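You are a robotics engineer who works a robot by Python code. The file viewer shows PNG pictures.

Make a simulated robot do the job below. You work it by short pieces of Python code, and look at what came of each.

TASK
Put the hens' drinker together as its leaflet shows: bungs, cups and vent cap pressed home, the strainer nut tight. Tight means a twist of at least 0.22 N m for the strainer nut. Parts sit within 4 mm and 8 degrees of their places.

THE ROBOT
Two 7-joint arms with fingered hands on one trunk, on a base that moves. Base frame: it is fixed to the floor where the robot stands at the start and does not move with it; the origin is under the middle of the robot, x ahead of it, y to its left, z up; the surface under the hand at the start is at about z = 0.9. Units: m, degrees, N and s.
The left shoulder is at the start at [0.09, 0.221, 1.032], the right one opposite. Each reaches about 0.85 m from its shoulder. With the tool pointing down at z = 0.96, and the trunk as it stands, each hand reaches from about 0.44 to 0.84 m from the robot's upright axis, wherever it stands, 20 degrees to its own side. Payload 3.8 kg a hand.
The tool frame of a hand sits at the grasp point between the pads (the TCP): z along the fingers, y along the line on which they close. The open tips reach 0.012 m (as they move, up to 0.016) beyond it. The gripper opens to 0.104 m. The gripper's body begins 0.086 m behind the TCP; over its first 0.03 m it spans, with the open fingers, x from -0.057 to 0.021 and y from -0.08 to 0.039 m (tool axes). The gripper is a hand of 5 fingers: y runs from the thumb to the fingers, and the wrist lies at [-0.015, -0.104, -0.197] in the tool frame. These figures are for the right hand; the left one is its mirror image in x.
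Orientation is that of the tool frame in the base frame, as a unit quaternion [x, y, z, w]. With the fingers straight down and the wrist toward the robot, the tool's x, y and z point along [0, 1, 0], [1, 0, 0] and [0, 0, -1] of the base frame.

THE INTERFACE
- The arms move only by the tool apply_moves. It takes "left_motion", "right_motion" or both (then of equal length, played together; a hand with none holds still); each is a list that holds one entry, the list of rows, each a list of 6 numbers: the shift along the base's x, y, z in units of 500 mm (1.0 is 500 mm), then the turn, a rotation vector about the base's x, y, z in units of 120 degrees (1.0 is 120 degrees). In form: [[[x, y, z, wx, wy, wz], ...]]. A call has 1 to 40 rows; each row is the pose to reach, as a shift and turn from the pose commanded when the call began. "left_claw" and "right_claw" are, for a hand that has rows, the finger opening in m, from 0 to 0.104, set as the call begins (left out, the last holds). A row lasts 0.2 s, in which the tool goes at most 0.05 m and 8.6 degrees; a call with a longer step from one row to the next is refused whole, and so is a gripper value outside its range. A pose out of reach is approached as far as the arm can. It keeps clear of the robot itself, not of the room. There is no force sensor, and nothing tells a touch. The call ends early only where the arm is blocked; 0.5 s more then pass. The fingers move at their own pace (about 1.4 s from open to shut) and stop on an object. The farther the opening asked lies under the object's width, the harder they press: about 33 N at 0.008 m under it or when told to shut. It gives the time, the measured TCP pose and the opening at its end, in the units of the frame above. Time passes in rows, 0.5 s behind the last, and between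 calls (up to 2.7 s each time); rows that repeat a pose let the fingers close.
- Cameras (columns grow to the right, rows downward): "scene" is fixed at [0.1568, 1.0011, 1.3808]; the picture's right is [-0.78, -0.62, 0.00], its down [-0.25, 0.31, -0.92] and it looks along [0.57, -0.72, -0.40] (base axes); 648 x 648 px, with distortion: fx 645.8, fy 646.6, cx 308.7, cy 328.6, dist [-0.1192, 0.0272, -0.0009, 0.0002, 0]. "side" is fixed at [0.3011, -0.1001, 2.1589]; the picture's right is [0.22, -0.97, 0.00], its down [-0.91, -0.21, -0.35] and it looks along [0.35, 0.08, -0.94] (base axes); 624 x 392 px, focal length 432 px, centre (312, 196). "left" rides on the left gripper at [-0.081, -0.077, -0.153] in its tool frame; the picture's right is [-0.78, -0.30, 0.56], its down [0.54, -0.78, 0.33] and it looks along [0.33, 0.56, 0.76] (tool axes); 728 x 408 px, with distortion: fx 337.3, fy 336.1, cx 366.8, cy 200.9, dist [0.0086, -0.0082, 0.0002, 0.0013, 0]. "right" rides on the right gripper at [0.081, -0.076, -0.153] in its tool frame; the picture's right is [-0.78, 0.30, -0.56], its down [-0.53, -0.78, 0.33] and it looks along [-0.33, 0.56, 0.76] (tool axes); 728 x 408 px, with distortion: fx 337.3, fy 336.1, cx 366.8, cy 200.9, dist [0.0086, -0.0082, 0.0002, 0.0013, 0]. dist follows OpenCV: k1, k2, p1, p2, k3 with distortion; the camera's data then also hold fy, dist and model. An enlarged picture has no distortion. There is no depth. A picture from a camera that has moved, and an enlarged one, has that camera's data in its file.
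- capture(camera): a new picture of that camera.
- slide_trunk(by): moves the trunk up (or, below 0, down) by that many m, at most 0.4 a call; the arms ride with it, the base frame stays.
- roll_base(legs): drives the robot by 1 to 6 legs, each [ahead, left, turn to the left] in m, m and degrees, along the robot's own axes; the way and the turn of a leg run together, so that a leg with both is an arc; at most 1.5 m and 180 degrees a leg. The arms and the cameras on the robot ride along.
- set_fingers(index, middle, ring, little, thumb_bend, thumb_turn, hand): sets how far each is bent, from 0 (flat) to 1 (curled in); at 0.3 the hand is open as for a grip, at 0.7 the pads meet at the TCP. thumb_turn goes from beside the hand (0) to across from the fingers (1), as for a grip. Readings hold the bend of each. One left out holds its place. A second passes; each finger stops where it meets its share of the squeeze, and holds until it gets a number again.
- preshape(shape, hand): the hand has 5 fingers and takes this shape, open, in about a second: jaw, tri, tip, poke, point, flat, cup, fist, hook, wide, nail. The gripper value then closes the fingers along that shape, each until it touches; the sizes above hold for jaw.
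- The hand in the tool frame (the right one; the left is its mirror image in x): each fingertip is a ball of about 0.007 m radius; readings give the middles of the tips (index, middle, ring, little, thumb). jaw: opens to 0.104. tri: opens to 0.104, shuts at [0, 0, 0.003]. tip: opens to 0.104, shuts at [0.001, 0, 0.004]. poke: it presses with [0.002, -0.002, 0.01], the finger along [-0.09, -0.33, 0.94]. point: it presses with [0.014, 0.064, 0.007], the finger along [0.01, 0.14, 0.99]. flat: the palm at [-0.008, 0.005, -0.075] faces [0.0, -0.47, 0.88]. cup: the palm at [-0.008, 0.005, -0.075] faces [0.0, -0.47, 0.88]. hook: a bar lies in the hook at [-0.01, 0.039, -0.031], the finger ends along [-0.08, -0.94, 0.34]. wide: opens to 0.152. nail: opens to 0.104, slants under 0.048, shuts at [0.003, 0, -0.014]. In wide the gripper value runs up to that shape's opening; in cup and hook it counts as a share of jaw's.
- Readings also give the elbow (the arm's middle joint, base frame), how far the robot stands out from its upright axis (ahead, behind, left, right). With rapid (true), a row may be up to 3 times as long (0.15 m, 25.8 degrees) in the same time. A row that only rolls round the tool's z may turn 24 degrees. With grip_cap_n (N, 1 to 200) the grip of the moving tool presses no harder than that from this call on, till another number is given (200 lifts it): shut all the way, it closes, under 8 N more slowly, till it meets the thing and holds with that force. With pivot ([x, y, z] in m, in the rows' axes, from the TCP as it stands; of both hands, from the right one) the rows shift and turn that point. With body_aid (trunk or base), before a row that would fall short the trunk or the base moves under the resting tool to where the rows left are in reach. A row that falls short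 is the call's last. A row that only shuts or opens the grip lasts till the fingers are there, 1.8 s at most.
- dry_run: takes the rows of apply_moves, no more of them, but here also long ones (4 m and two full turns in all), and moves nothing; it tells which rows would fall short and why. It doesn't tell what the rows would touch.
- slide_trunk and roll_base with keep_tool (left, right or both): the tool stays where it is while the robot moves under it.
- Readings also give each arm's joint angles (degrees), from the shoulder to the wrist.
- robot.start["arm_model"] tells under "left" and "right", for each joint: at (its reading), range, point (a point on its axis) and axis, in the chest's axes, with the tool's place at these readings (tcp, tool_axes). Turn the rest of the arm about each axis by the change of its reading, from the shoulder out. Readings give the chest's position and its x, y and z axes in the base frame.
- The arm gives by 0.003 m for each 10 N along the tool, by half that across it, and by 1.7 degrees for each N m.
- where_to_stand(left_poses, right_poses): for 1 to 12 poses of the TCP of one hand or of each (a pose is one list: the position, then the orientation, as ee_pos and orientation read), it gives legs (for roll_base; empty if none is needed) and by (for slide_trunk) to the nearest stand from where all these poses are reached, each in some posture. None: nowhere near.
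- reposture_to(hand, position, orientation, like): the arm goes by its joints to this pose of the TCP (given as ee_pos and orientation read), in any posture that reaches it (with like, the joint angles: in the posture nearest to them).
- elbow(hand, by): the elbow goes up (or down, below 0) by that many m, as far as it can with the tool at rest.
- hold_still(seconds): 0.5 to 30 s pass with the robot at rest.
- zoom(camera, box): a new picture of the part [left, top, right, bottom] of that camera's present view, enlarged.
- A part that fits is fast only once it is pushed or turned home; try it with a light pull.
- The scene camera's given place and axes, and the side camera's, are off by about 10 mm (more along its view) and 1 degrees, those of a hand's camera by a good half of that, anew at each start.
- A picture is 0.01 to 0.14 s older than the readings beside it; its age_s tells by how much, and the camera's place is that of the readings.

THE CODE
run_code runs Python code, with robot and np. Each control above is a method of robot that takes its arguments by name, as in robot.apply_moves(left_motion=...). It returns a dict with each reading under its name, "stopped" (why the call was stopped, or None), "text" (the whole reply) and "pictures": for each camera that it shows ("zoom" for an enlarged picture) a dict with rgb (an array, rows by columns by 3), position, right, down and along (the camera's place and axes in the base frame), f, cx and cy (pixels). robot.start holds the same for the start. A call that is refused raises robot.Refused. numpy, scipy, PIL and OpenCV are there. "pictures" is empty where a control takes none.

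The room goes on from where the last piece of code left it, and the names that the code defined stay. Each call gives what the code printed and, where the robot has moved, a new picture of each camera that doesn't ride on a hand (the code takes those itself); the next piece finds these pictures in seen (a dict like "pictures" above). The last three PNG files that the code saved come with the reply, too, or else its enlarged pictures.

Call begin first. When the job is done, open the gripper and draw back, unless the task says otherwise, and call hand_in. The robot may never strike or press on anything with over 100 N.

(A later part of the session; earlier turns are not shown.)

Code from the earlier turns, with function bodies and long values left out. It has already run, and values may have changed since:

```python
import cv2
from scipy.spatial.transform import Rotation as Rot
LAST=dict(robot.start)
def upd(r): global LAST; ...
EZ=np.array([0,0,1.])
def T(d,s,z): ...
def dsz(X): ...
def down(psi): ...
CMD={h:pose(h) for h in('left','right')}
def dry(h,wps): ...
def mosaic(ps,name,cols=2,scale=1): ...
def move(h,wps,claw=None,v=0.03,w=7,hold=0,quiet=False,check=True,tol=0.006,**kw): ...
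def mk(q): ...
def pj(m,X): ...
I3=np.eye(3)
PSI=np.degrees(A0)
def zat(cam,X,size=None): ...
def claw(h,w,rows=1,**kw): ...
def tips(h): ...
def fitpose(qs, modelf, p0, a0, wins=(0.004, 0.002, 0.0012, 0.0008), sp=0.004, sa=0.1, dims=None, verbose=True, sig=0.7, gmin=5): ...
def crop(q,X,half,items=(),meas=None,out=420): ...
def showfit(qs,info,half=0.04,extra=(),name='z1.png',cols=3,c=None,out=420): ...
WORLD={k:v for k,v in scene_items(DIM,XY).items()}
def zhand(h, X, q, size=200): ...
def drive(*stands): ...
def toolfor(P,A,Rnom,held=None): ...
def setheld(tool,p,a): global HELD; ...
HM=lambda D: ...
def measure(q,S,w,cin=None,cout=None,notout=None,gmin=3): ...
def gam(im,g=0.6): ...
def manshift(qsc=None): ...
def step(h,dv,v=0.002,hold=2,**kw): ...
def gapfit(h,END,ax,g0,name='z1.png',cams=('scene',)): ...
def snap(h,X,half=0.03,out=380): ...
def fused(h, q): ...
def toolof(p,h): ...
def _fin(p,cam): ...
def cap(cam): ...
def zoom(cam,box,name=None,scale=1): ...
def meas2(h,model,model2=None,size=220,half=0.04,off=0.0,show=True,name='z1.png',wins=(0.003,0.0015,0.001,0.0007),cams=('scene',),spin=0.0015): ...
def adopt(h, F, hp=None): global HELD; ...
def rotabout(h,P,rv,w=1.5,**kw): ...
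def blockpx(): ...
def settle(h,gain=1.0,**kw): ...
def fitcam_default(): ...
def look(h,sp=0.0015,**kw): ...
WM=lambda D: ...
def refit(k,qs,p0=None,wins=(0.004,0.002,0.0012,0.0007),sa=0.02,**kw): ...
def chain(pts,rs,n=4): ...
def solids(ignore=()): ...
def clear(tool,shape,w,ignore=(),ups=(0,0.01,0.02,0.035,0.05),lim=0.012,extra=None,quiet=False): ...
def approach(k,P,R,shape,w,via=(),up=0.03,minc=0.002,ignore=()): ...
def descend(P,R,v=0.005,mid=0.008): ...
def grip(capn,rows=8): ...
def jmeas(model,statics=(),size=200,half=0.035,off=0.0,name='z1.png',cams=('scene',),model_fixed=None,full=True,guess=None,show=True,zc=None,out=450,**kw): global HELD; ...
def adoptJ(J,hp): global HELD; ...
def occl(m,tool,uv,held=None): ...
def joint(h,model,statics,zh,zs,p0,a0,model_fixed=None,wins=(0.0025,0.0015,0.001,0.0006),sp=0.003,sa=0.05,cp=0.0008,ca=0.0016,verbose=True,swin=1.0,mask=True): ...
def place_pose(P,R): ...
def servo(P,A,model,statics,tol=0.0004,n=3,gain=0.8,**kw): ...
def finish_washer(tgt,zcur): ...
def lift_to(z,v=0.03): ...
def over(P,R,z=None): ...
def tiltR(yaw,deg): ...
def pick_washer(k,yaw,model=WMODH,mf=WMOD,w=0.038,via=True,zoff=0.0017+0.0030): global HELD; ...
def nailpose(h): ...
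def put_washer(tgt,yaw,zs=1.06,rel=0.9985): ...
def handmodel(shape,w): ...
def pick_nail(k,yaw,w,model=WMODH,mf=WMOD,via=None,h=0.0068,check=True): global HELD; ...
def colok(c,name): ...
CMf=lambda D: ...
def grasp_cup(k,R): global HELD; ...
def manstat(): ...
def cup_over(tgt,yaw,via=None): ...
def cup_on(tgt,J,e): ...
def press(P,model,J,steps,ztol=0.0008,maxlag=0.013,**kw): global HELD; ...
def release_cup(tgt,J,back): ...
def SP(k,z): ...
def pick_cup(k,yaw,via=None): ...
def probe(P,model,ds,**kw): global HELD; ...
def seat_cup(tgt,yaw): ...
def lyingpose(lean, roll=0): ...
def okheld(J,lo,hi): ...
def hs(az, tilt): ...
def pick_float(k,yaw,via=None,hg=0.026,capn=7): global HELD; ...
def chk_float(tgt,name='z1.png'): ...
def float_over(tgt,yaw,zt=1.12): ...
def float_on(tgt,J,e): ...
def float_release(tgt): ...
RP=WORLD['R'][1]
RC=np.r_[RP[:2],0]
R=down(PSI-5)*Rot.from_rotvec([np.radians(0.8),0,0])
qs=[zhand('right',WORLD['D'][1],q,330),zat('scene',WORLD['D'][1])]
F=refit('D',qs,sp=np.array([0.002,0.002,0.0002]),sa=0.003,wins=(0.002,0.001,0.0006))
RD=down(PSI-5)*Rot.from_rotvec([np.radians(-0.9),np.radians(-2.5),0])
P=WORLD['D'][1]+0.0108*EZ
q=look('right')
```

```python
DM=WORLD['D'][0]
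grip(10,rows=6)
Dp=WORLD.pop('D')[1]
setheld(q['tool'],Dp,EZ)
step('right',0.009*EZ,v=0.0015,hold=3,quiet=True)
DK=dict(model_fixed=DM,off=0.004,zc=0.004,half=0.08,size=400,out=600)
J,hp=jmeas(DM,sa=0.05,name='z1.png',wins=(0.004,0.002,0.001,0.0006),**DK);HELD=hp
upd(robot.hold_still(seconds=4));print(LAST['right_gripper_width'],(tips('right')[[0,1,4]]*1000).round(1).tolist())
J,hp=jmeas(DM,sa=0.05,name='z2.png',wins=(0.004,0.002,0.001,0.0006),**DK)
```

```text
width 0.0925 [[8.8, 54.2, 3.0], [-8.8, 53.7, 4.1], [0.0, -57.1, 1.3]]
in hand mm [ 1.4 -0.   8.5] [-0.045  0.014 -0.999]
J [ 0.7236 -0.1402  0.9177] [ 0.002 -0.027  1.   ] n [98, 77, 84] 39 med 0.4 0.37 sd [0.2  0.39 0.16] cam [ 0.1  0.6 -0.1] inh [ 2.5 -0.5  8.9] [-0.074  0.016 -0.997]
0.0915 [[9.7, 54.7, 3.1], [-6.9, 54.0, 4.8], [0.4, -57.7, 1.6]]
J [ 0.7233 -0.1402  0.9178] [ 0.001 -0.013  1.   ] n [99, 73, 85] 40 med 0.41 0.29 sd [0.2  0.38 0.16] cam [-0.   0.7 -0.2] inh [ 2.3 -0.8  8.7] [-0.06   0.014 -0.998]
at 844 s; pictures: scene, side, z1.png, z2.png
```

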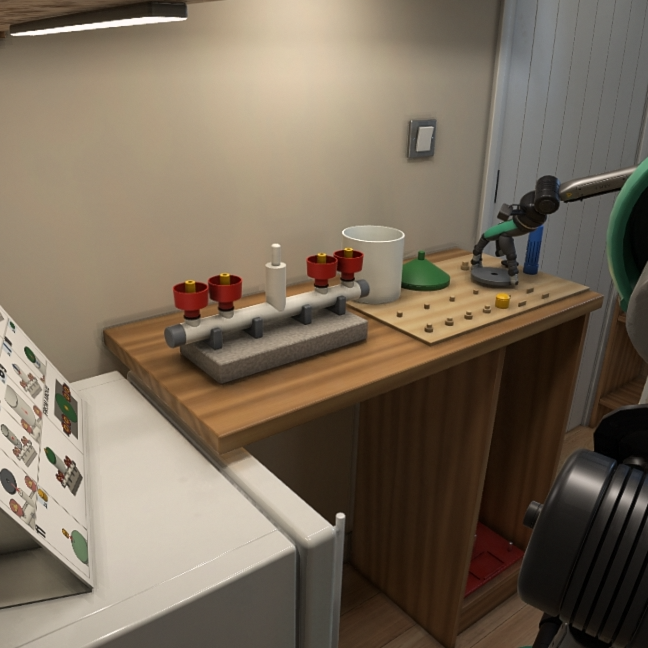

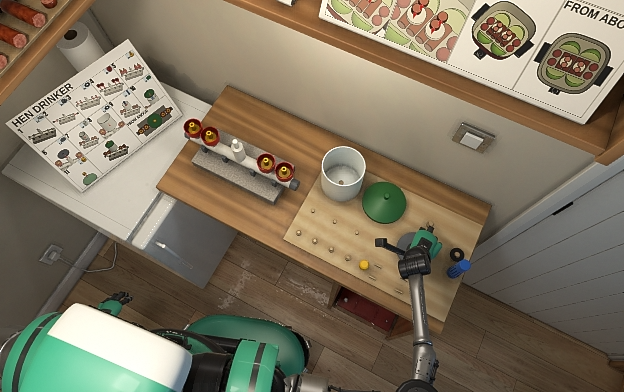

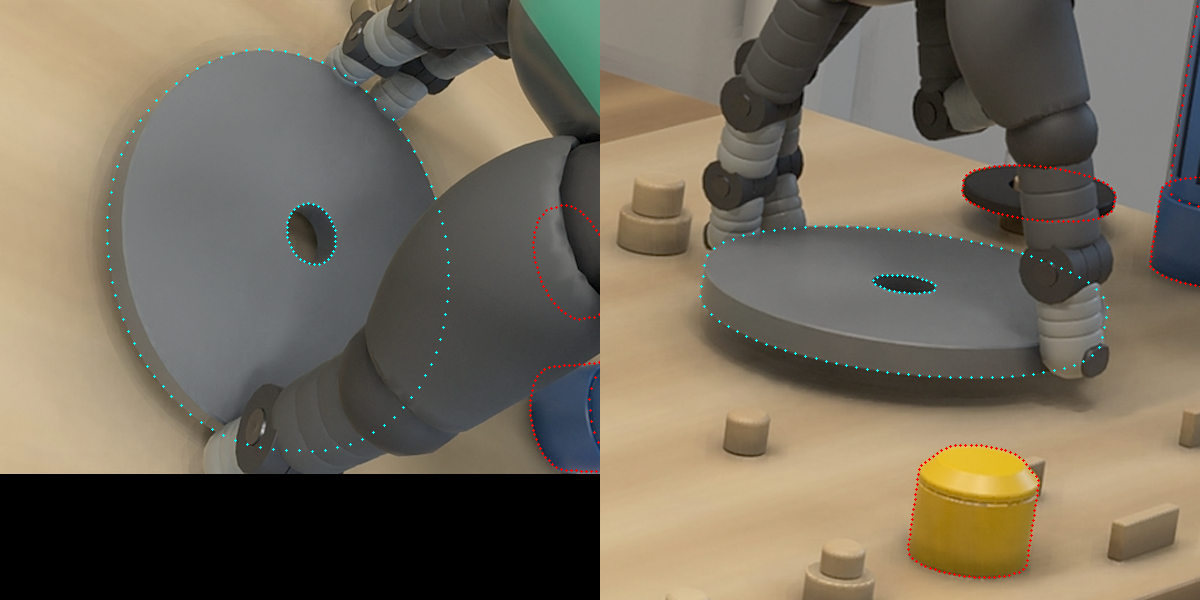

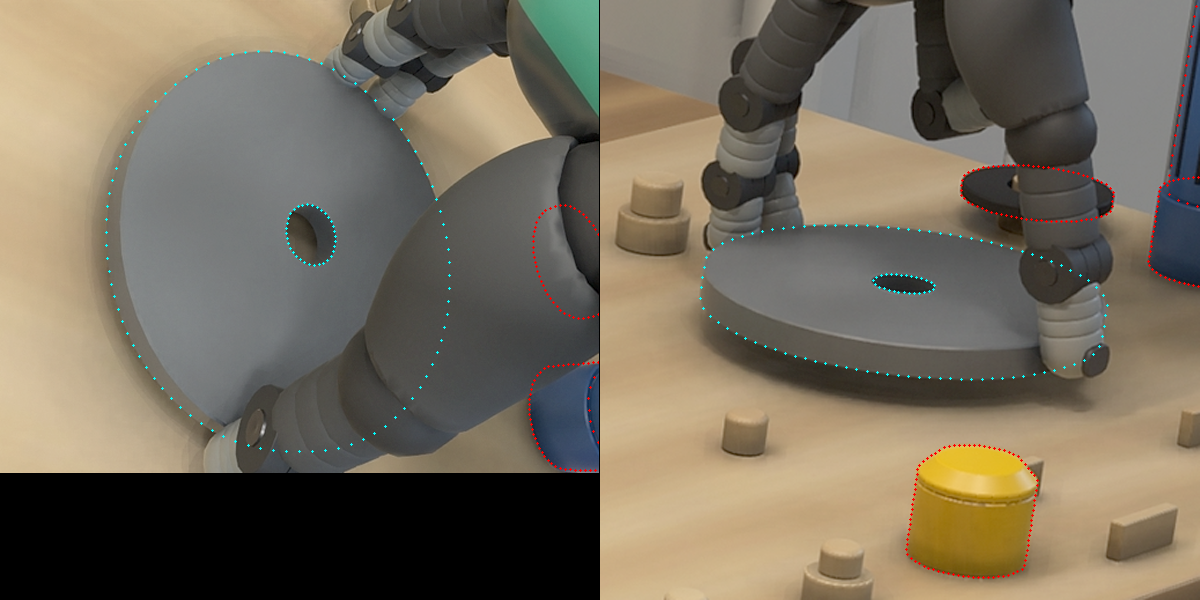

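```python
adoptJ(J,hp)
R=CMD['right'][1];tp=toolfor(RC+1.097*EZ,EZ,down(PSI-5))
move('right',[(T(0.715,-0.138,0.96),R)],v=0.008,hold=0,quiet=True)
move('right',[(T(0.68,-0.08,0.99),R),(T(0.65,0.10,1.03),R),(T(0.64,0.21,1.105),R),(T(0.68,0.35,1.115),tp[1]),(tp[0]+0.008*EZ,tp[1])],v=0.018,w=4,hold=1)
assert LAST['right_gripper_width']>0.085
move('right',tp,v=0.003,hold=4,quiet=True)
J,hp=jmeas(DM,manstat(),sa=0.05,name='z2.png',wins=(0.005,0.003,0.0015,0.001,0.0006),**DK);print(dsz(J[0]-RC)*1000,(tips('right')[[0,1,4]]*1000).round(1).tolist())
```

```text
right dsz [0.727  0.4465 1.1145] err mm [0.6 1.4 0.7] deg [ 0.19 -0.09 -0.01] w 0.0914 q [97.6, 3.1, -85.4, 54.1, -126.4, 89.5, -106.8]
J [0.7261 0.4472 1.0959] [-0.008 -0.004  1.   ] n [79, 58, 42] 408 med 0.46 0.27 sd [0.21 0.22 0.13] cam [ 0.4  0.4 -0.6] inh [ 1.8 -0.6  9.2] [-0.06   0.007 -0.998]
[  -0.0575    0.4106 1095.8683] [[9.7, 54.7, 3.1], [-8.9, 54.1, 4.2], [-1.4, -56.7, 1.6]]
at 855 s; pictures: scene, side, z2.png
```

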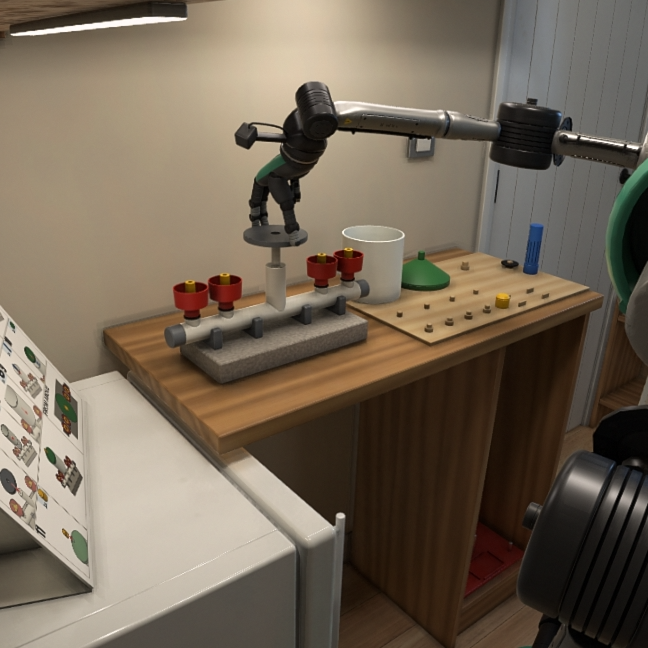

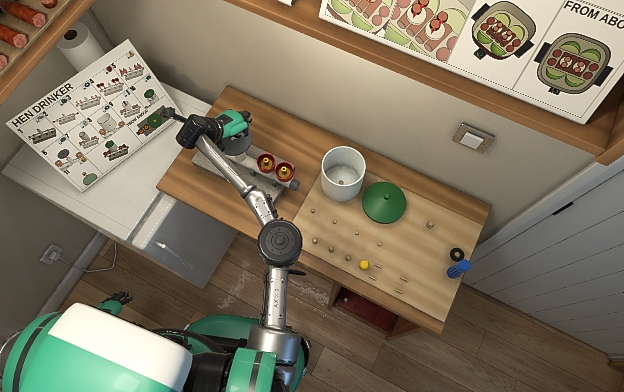

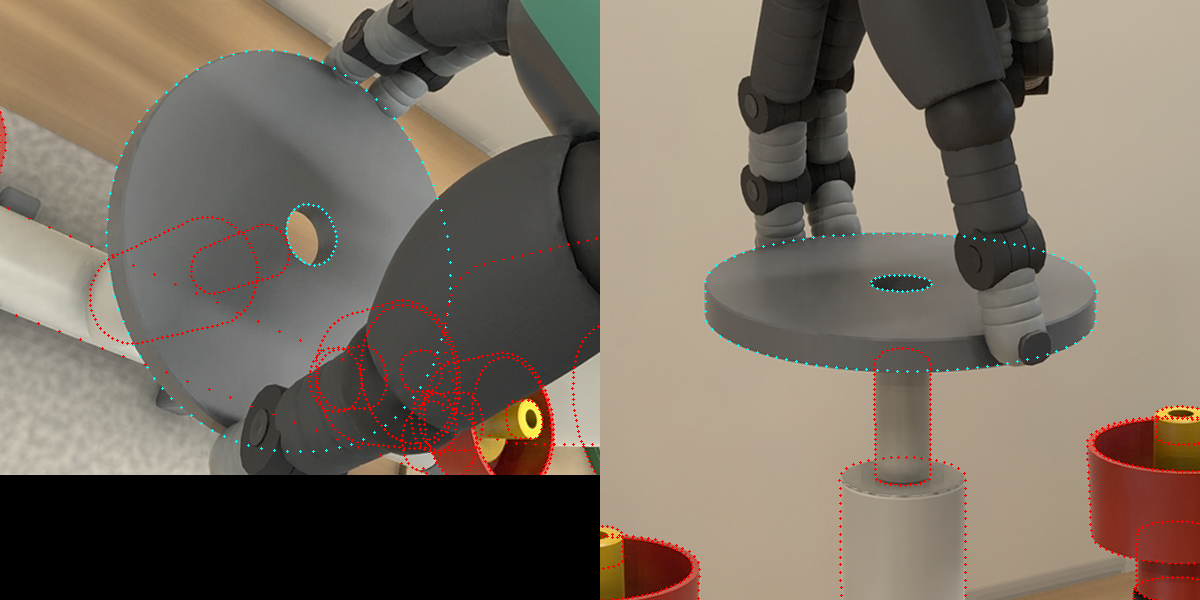

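```python
adoptJ(J,hp)
step('right',RC+1.0875*EZ-J[0],v=0.002,hold=3,quiet=True)
J,e=servo(RC+1.0875*EZ,EZ,DM,manstat(),sa=0.02,name='z1.png',tol=0.0007,n=3,gain=0.6,wins=(0.003,0.0015,0.001,0.0006),**DK)
assert e<0.0012
o=J[0]-RC;o[2]=0
step('right',-0.5*o-(J[0][2]-1.079)*EZ,v=0.001,hold=3,quiet=True)
J,hp=jmeas(DM,manstat(),sa=0.05,name='z2.png',wins=(0.005,0.003,0.0015,0.001,0.0006),**DK);print(dsz(J[0]-RC)*1000,'lag',dsz(J[2]['tool'][0]-CMD['right'][0])*1000)
```

```text
J [0.7272 0.447  1.0878] [-0.007 -0.005  1.   ] n [77, 56, 42] 390 med 0.41 0.27 sd [0.21 0.22 0.13] cam [ 1.5 -0.2 -0.2] inh [ 2.4 -0.5  9. ] [-0.06   0.009 -0.998]
   offset mm [1.01 0.21 0.34] tilt 0.5
J [0.7262 0.4469 1.0871] [-0.007 -0.005  1.   ] n [77, 56, 42] 387 med 0.41 0.27 sd [0.21 0.22 0.13] cam [-0.1  0.4 -0.5] inh [ 2.4 -0.5  9.1] [-0.061  0.009 -0.998]
   offset mm [-0.04  0.07 -0.36] tilt 0.5
J [0.7268 0.4473 1.0788] [-0.002  0.002  1.   ] n [74, 54, 45] 388 med 0.39 0.27 sd [0.22 0.23 0.15] cam [ 0.2  0.8 -0.2] inh [ 2.1 -0.3  9.3] [-0.053  0.014 -0.998]
[   0.636     0.5174 1078.7606] lag [ 0.4385  0.7216 -0.043 ]
at 860 s; pictures: scene, side, z1.png, z2.png
```

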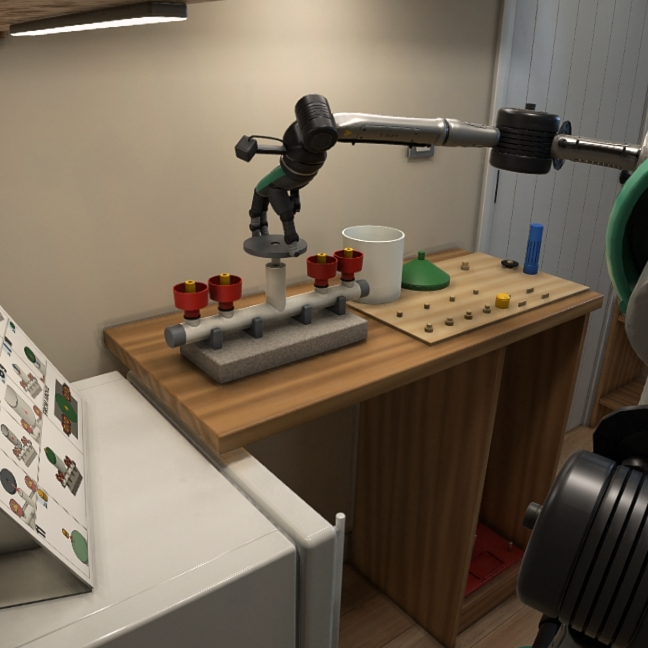

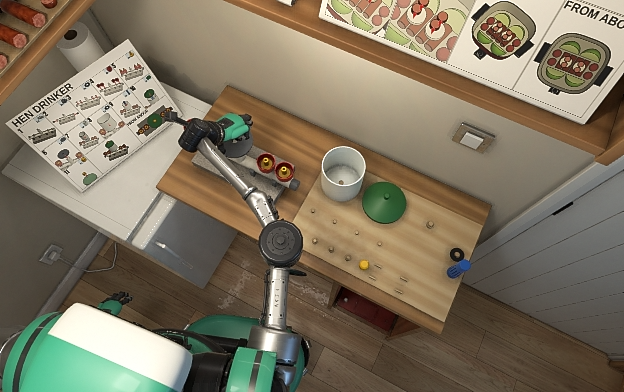

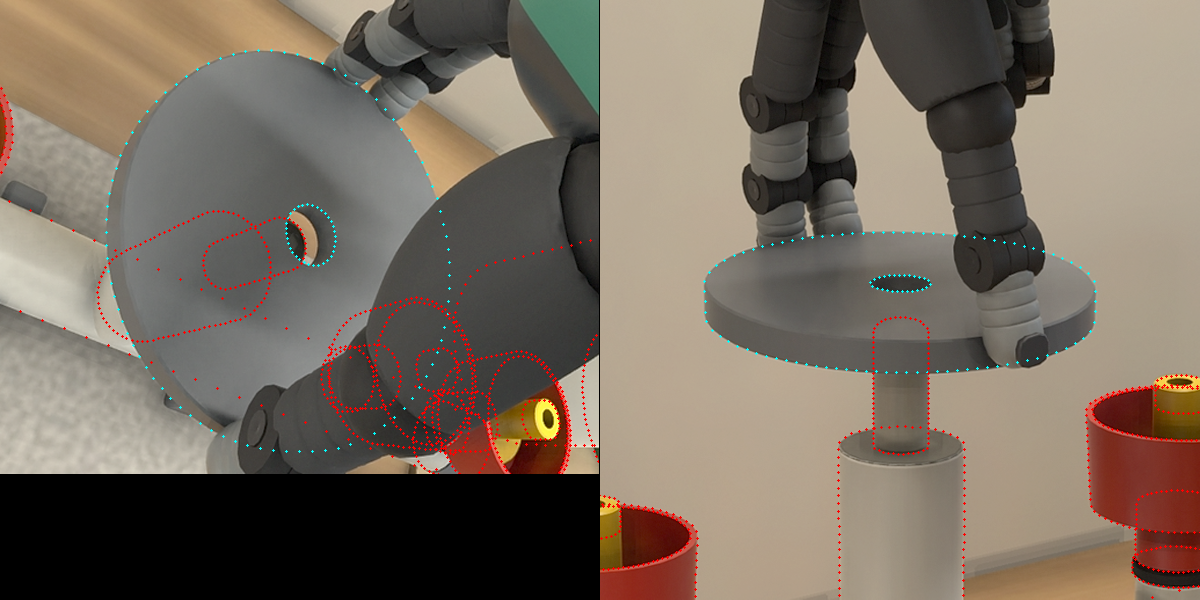

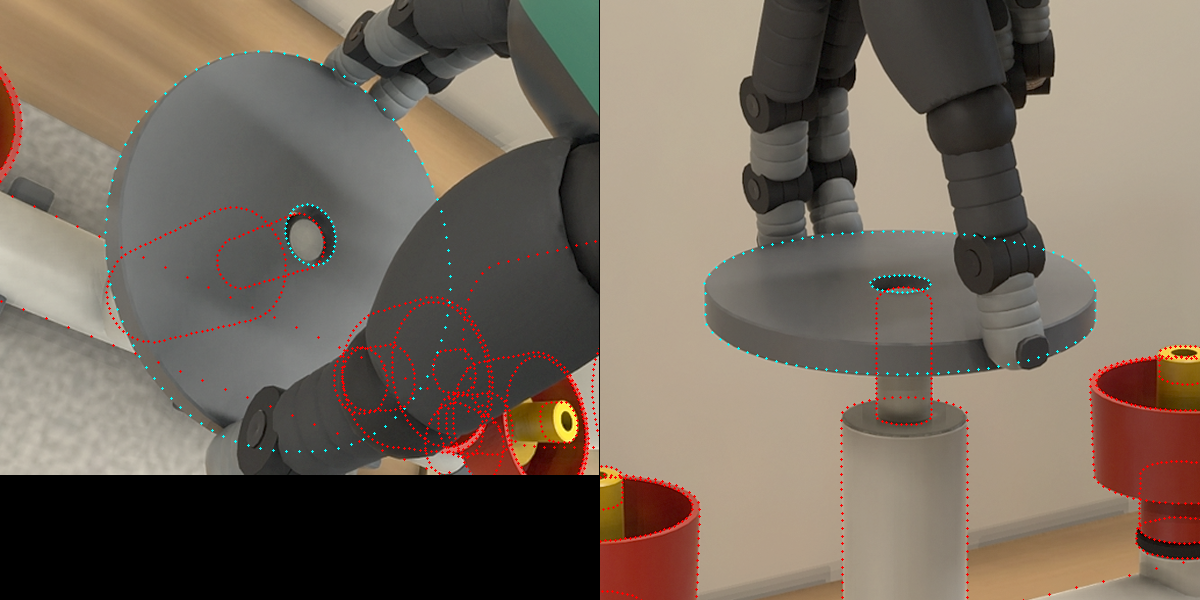

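```python
o=J[0]-RC;o[2]=0
step('right',-0.5*o-(J[0][2]-1.0515)*EZ,v=0.002,hold=3,quiet=True)
J,hp=jmeas(DM,manstat(),sa=0.05,name='z2.png',wins=(0.005,0.003,0.0015,0.001,0.0006),**DK);print(dsz(J[0]-RC)*1000,'lag',dsz(J[2]['tool'][0]-CMD['right'][0])*1000)
assert J[0][2]<1.054
claw('right',0.104,rows=3)
upd(robot.set_fingers(index=0.245,middle=0.26,thumb_bend=0.2,hand='right'));print((tips('right')*1000).round(1).tolist())
step('right',0.05*EZ,v=0.006,hold=3,quiet=True)
q=look('right');p=RC+1.0507*EZ
qs=[zhand('right',p,q,330),zat('scene',p,130)]
F=fitpose(qs,DM,p,EZ,sa=0.03,wins=(0.003,0.002,0.001,0.0006));showfit(qs,F[2],0.08,out=600)
WORLD['D']=(DM[:1],F[0],I3)
```

```text
J [0.7253 0.4472 1.052 ] [-0.009 -0.003  1.   ] n [58, 43, 42] 363 med 0.52 0.31 sd [0.21 0.25 0.17] cam [ 1.   0.1 -0.7] inh [ 2.3 -0.8  9.1] [-0.058  0.007 -0.998]
[  -0.8731    0.3984 1052.0066] lag [-0.3101  0.6718  0.298 ]
[[7.3, 67.0, -0.5], [-10.3, 64.9, 2.5], [-25.0, -6.5, -55.5], [-36.3, -7.7, -62.3], [-0.5, -67.3, -0.7]]
cam n 374 med 0.28 tool dsz [0.7264 0.4458 1.1119] vs cmd mm [0.3 1.1 1. ] deg [ 0.   -0.08 -0.01]
fit dsz [0.7258 0.4468 1.0508] axis [ 0.0077 -0.0032  1.    ] n [79, 37] med 0.45 sd mm [0.12 0.16 0.15] deg [0.3 0.2] {}
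at 868 s; pictures: scene, side, z2.png, z1.png
```

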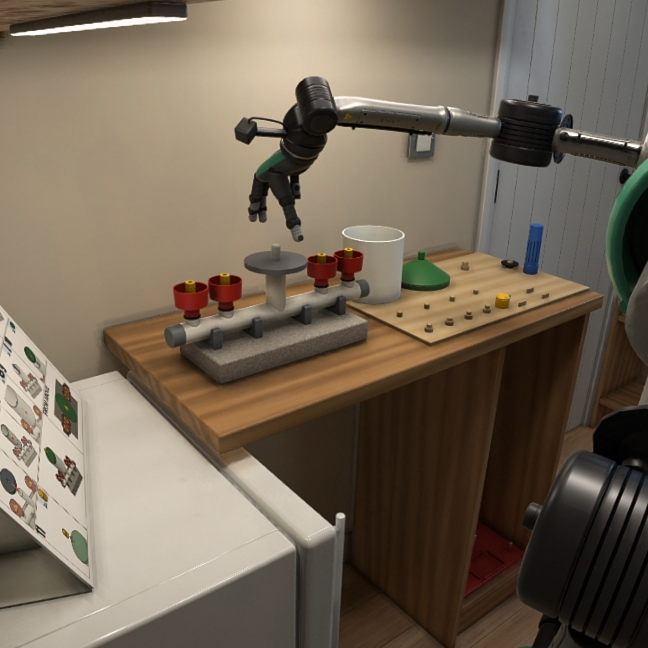

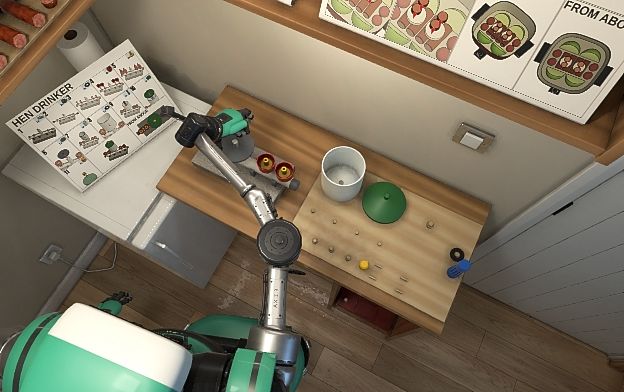

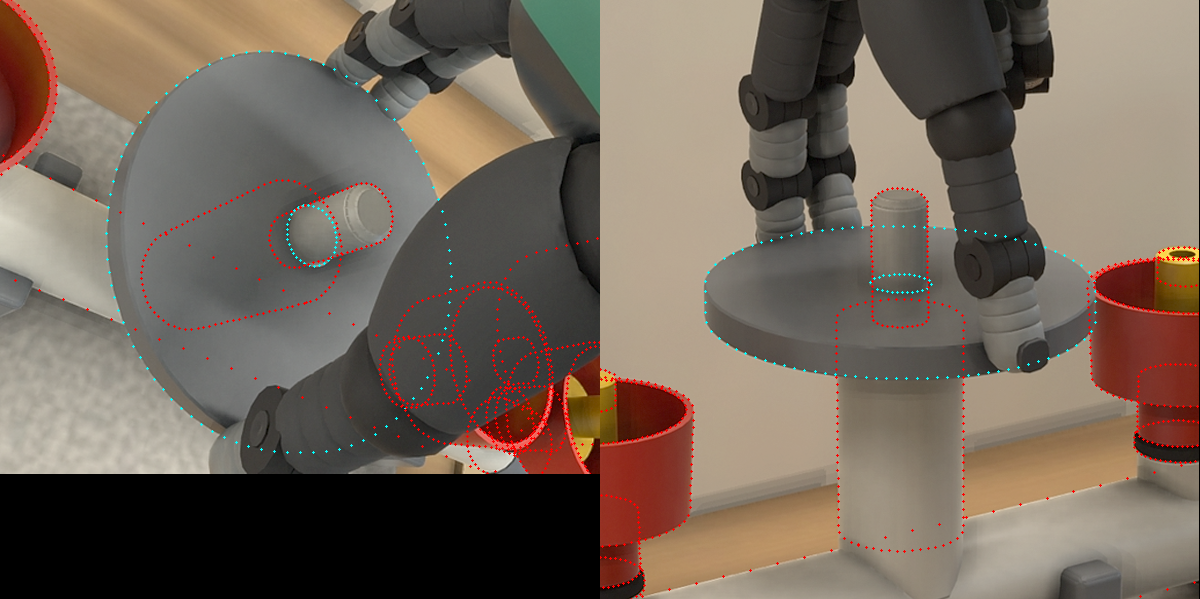

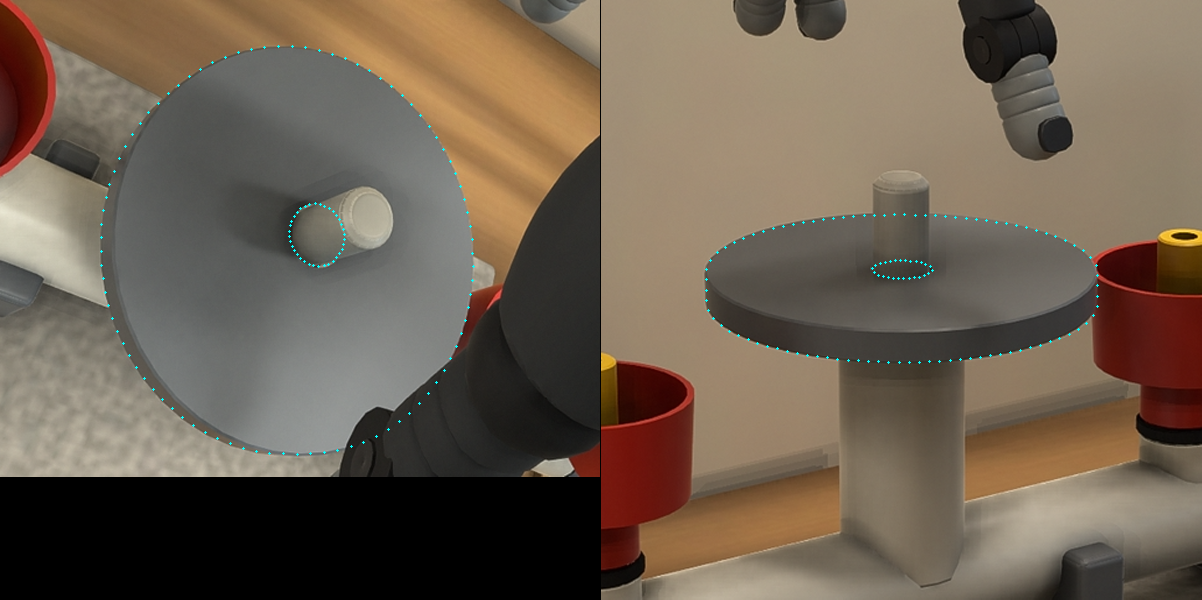

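```python
move('right',[lift_to(1.16)],v=0.02,hold=1,quiet=True)
upd(robot.preshape(shape='tip',hand='right'));claw('right',0.042,rows=6);print(LAST['right_gripper_width'],LAST['right_bend'],(tips('right')*1000).round(1).tolist())
P0=T(0.70,0.40,1.16)
for yaw in (35,20,0,-20,-40,-60,-80,-100,-120):
    print(yaw,dry('right',[(P0,down(PSI+yaw/2)),(P0,down(PSI+yaw))])[:110].replace('\n',' | '))
```

```text
0.0427 [0.53, 0.93, 0.95, 0.96, 0.54, 1.0] [[-0.3, 27.7, 3.4], [-8.8, -4.1, -46.3], [-25.0, -6.5, -55.5], [-36.1, -9.1, -61.8], [0.0, -29.2, 2.5]]
35 every row is in reach | right fingertips at the last pose, as now bent (base frame): [[0.806, 0.215, 1.157], [0.
20 every row is in reach | right fingertips at the last pose, as now bent (base frame): [[0.807, 0.207, 1.157], [0.
0 every row is in reach | right fingertips at the last pose, as now bent (base frame): [[0.807, 0.198, 1.157], [0.
-20 every row is in reach | right fingertips at the last pose, as now bent (base frame): [[0.802, 0.189, 1.157], [0.
-40 every row is in reach | right fingertips at the last pose, as now bent (base frame): [[0.795, 0.182, 1.157], [0.
-60 every row is in reach | right fingertips at the last pose, as now bent (base frame): [[0.787, 0.178, 1.157], [0.
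-80 right hand would fall short: row 2 (row 2: the arm is stretched; short by 0.0 m and 19.0 degrees; no clear pos
-100 right hand would fall short: row 2 (row 2: the arm is stretched; short by 0.001 m and 38.0 degrees; no clear p
-120 right hand would fall short: row 2 (row 2: joint 2 at its end (1 is at the shoulder); short by 0.001 m and 58.
at 873 s; pictures: scene, side
```

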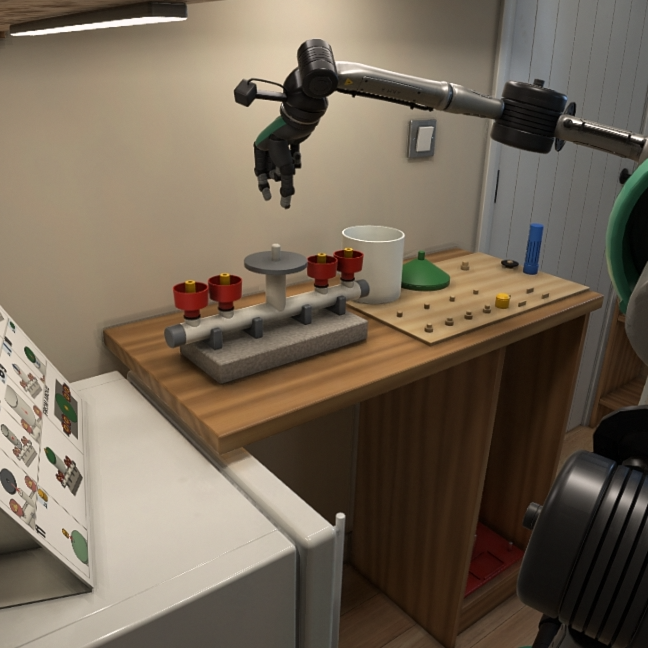

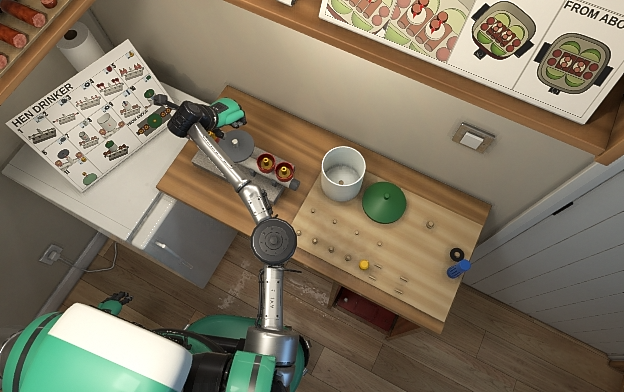

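```python
VIEWS=[]
for yaw,Pn in [(45,(0.70,0.40)),(30,(0.70,0.40)),(10,(0.70,0.40)),(-10,(0.70,0.40)),(-30,(0.70,0.40)),(-50,(0.68,0.36)),(-70,(0.63,0.30)),(-90,(0.60,0.27)),(-105,(0.58,0.25))]:
    wp=(T(*Pn,1.16),down(PSI+yaw));t=dry('right',[wp])
    if not t.startswith('every'): print(yaw,t[:100]);continue
    move('right',wp,v=0.02,w=7,hold=4,quiet=True)
    q=look('right',verbose=False);z=zat('scene',q['tool'][0]+0.065*EZ,170)
    VIEWS.append((yaw,q['tool'],z));print(yaw,(dsz(q['tool'][0]-wp[0])*1000).round(1),LAST['right_joint angles'])
mosaic([v[2]['rgb'] for v in VIEWS],'a.png',cols=5,scale=0.6)
```

```text
45 [ 1.  -0.5  1.1] [94.9, 27.7, -74.0, 79.3, -108.2, 74.0, -153.3]
30 [0.5 0.6 0.1] [96.7, 25.9, -76.8, 80.8, -115.1, 78.9, -135.2]
10 [-0.2  0.6  0.3] [98.9, 21.2, -79.8, 78.8, -120.9, 88.3, -114.9]
-10 [0.1 1.1 0.6] [100.5, 14.3, -82.0, 71.7, -123.4, 98.5, -98.4]
-30 [ 0.3  0.4 -0.5] [101.7, 5.9, -84.7, 59.7, -122.9, 107.0, -84.2]
-50 [0.8 0.2 0.4] [108.5, 8.0, -94.8, 62.2, -108.0, 114.3, -64.3]
-70 [-0.1  1.1  1.2] [121.6, 15.1, -110.9, 77.6, -81.8, 115.1, -37.9]
-90 [-0.8  1.5  0.7] [127.5, 15.7, -119.4, 80.5, -64.9, 115.5, -18.8]
-105 [-0.2  1.1  1. ] [130.4, 18.1, -123.0, 82.9, -54.5, 115.2, -4.8]
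at 888 s; pictures: scene, side, a.png
```

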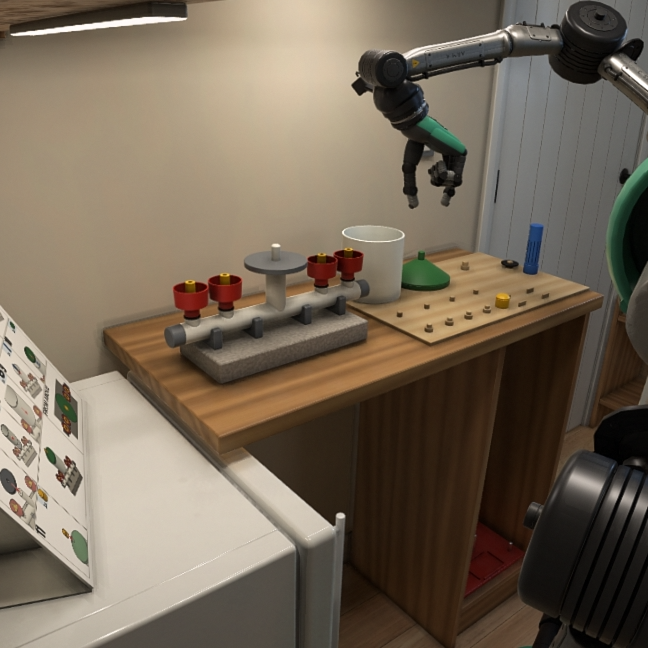

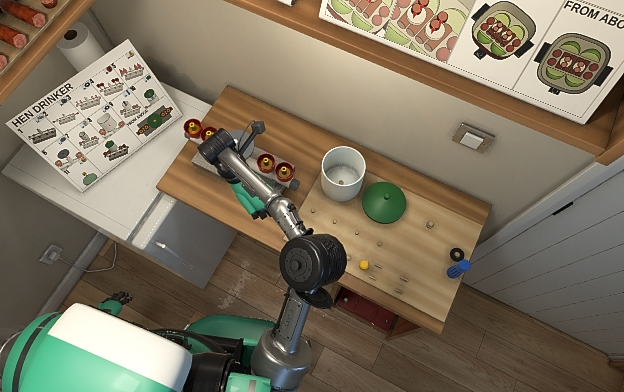

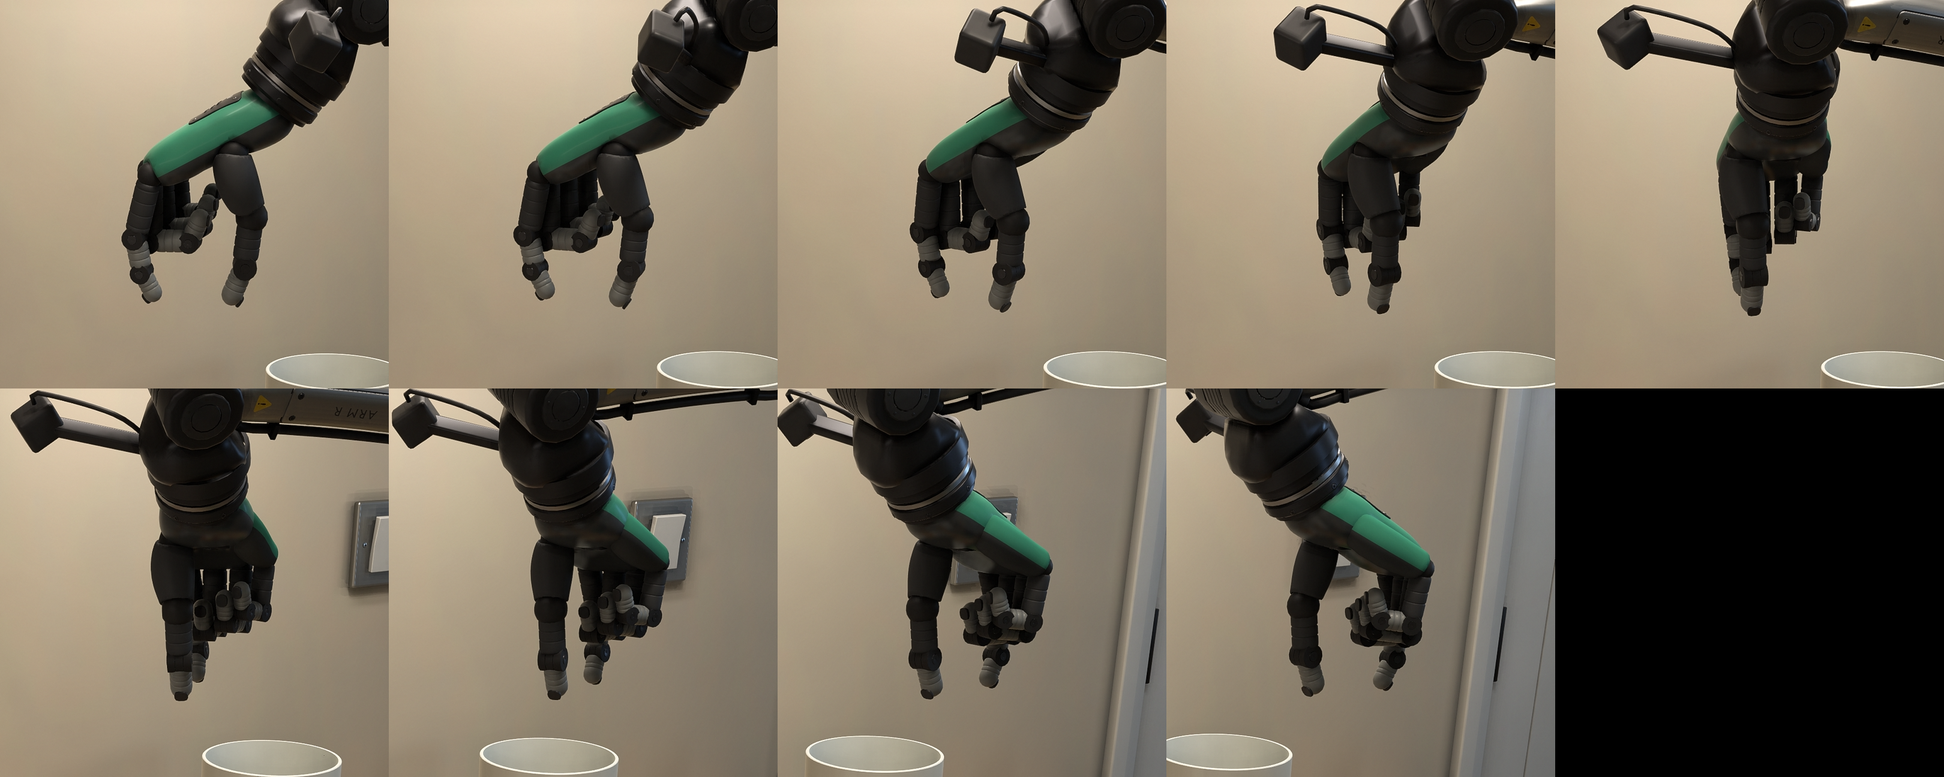

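```python
gx,gy,gz=np.arange(-0.075,0.04,0.001),np.arange(-0.13,0.065,0.001),np.arange(-0.14,0.016,0.001)
G=np.stack(np.meshgrid(gx,gy,gz,indexing='ij'),-1).reshape(-1,3)
masks=[]
for yaw,tool,z in VIEWS:
    im=cv2.GaussianBlur(np.asarray(z['rgb']).astype(np.float32),(0,0),0.8)
    wall=((im[...,0]-im[...,2])>16)&(im[...,0]>95)&(im[...,0]>im[...,1]+5)
    m=(~wall).astype(np.uint8);m=cv2.morphologyEx(m,cv2.MORPH_CLOSE,np.ones((5,5),np.uint8));masks.append(m)
    uv=pj(mk(z),tool[0]+tool[1].apply(G));u=np.clip(np.round(uv[:,0]).astype(int),0,m.shape[1]-1);v=np.clip(np.round(uv[:,1]).astype(int),0,m.shape[0]-1)
    G=G[m[v,u]>0]
HULL=G;print(len(G))
for z0 in np.arange(0.01,-0.135,-0.01):
    s=G[np.abs(G[:,2]-z0)<0.0006]
    if len(s)==0: continue
    (cx,cy),r=cv2.minEnclosingCircle((s[:,:2]*1000).astype(np.float32))
    print(round(z0*1000),'x',(s[:,0].min()*1000).round(),(s[:,0].max()*1000).round(),'y',(s[:,1].min()*1000).round(),(s[:,1].max()*1000).round(),'circle',round(cx,1),round(cy,1),round(r,1))
mosaic([np.repeat(m[...,None]*255,3,2) for m in masks],'a.png',cols=5,scale=0.5)
print(WORLD['T'][0])
```

```text
413010
0 x -7.0 7.0 y -36.0 37.0 circle 0.5 0.5 36.6
-10 x -7.0 9.0 y -40.0 45.0 circle 1.0 2.5 42.5
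-20 x -10.0 10.0 y -46.0 45.0 circle 3.0 -0.5 45.7
-30 x -37.0 12.0 y -47.0 51.0 circle -3.5 2.0 49.4
-40 x -51.0 14.0 y -48.0 49.0 circle -4.0 1.0 49.6
-50 x -53.0 14.0 y -51.0 48.0 circle -7.1 -2.0 50.5
-60 x -53.0 20.0 y -50.0 46.0 circle -8.9 -2.5 49.5
-70 x -54.0 22.0 y -48.0 44.0 circle -11.3 -3.0 49.0
-80 x -55.0 23.0 y -46.0 44.0 circle -12.7 -2.9 48.7
-90 x -57.0 23.0 y -42.0 38.0 circle -16.2 -5.6 46.8
-100 x -55.0 21.0 y -49.0 28.0 circle -15.4 -9.7 41.6
-110 x -52.0 18.0 y -64.0 13.0 circle -13.7 -24.9 39.6
-120 x -47.0 16.0 y -81.0 -4.0 circle -14.2 -42.2 39.3
-130 x -44.0 14.0 y -90.0 -23.0 circle -16.5 -55.6 34.8
[([(np.float64(0.06138605138866473), 0), (np.float64(0.06138605138866473), np.float64(0.1301923192491879))], 'white', None, None)]
at 888 s; pictures: a.png
```

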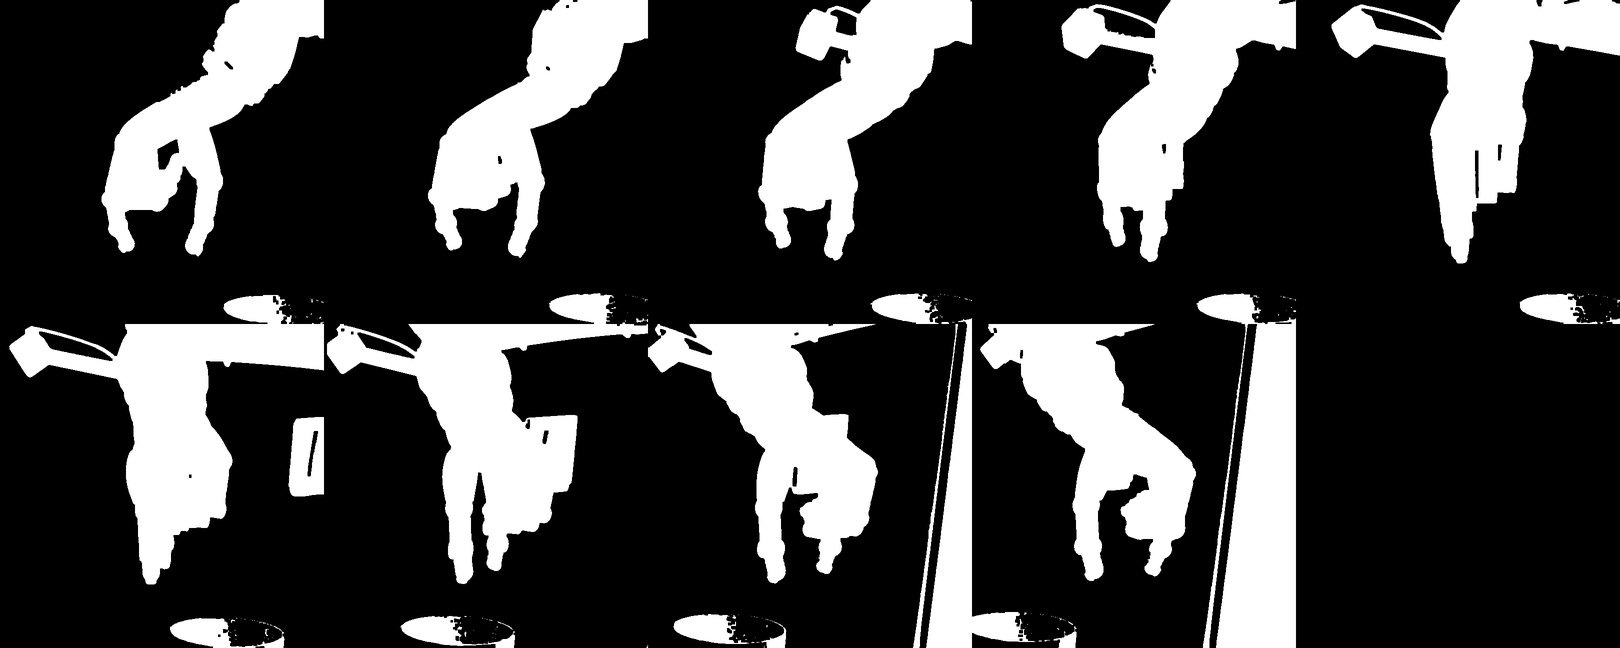

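```python
def hull_r(roll,pitch,depth,c=(0,0,0.005),H=None):
    H=HULL[::3] if H is None else H
    R=down(0)*Rot.from_rotvec(np.radians([pitch,roll,0]));X=R.apply(H-np.array(c));s=X[:,2]<depth
    r=np.hypot(X[s,0],X[s,1]);i=r.argmax();return r[i]*1000,(H[s][i]*1000).round()
for depth in (0.105,0.11,0.115,0.12):
    res=[(hull_r(ro,pi,depth)[0],ro,pi) for ro in range(-14,15,2) for pi in (-6,-4,-2,0,2,4,6)]
    b=min(res);b0=min(r for r in res if r[2]==0);print(depth,b,hull_r(b[1],b[2],depth)[1],b0,hull_r(b0[1],0,depth)[1])
move('right',[(T(0.63,0.26,1.18),down(PSI-60)),(T(0.72,0.16,1.16),down(PSI-20))],v=0.03,hold=3)
q=look('right');Tp=WORLD['T'][1]
qs=[zhand('right',Tp+0.1*EZ,q,400),zat('scene',Tp+0.07*EZ,130),zat('side',Tp+0.1*EZ)]
mosaic([crop(z,Tp+0.08*EZ,0.09,[WORLD['T']],None,640) for z in qs],'a.png',cols=3)
```

```text
0.105 (np.float64(53.179835414593164), -6, 0) [  5. -52. -54.] (np.float64(53.179835414593164), -6, 0) [  5. -52. -54.]
0.11 (np.float64(53.41045378242007), -8, 2) [ -5.  52. -36.] (np.float64(57.47320832617937), -4, 0) [ -15.  -57. -104.]
0.115 (np.float64(54.7508421219091), -8, 4) [ -5.  52. -36.] (np.float64(63.071463469749204), -6, 0) [ -15.  -63. -109.]
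0.12 (np.float64(55.06743415619774), -6, 4) [  -7.  -63. -110.] (np.float64(73.04257923271767), -6, 0) [ -10.  -73. -114.]
right dsz [0.7197 0.1612 1.1605] err mm [0.  1.3 0.5] deg [-0.05  0.1  -0.09] w 0.0427 q [135.1, 49.2, -124.8, 101.4, -101.5, 81.6, -92.4]
cam n 344 med 0.35 tool dsz [0.7194 0.1611 1.1597] vs cmd mm [-0.6  1.1 -0.3] deg [-0.03  0.12 -0.12]
at 891 s; pictures: scene, side, a.png
```

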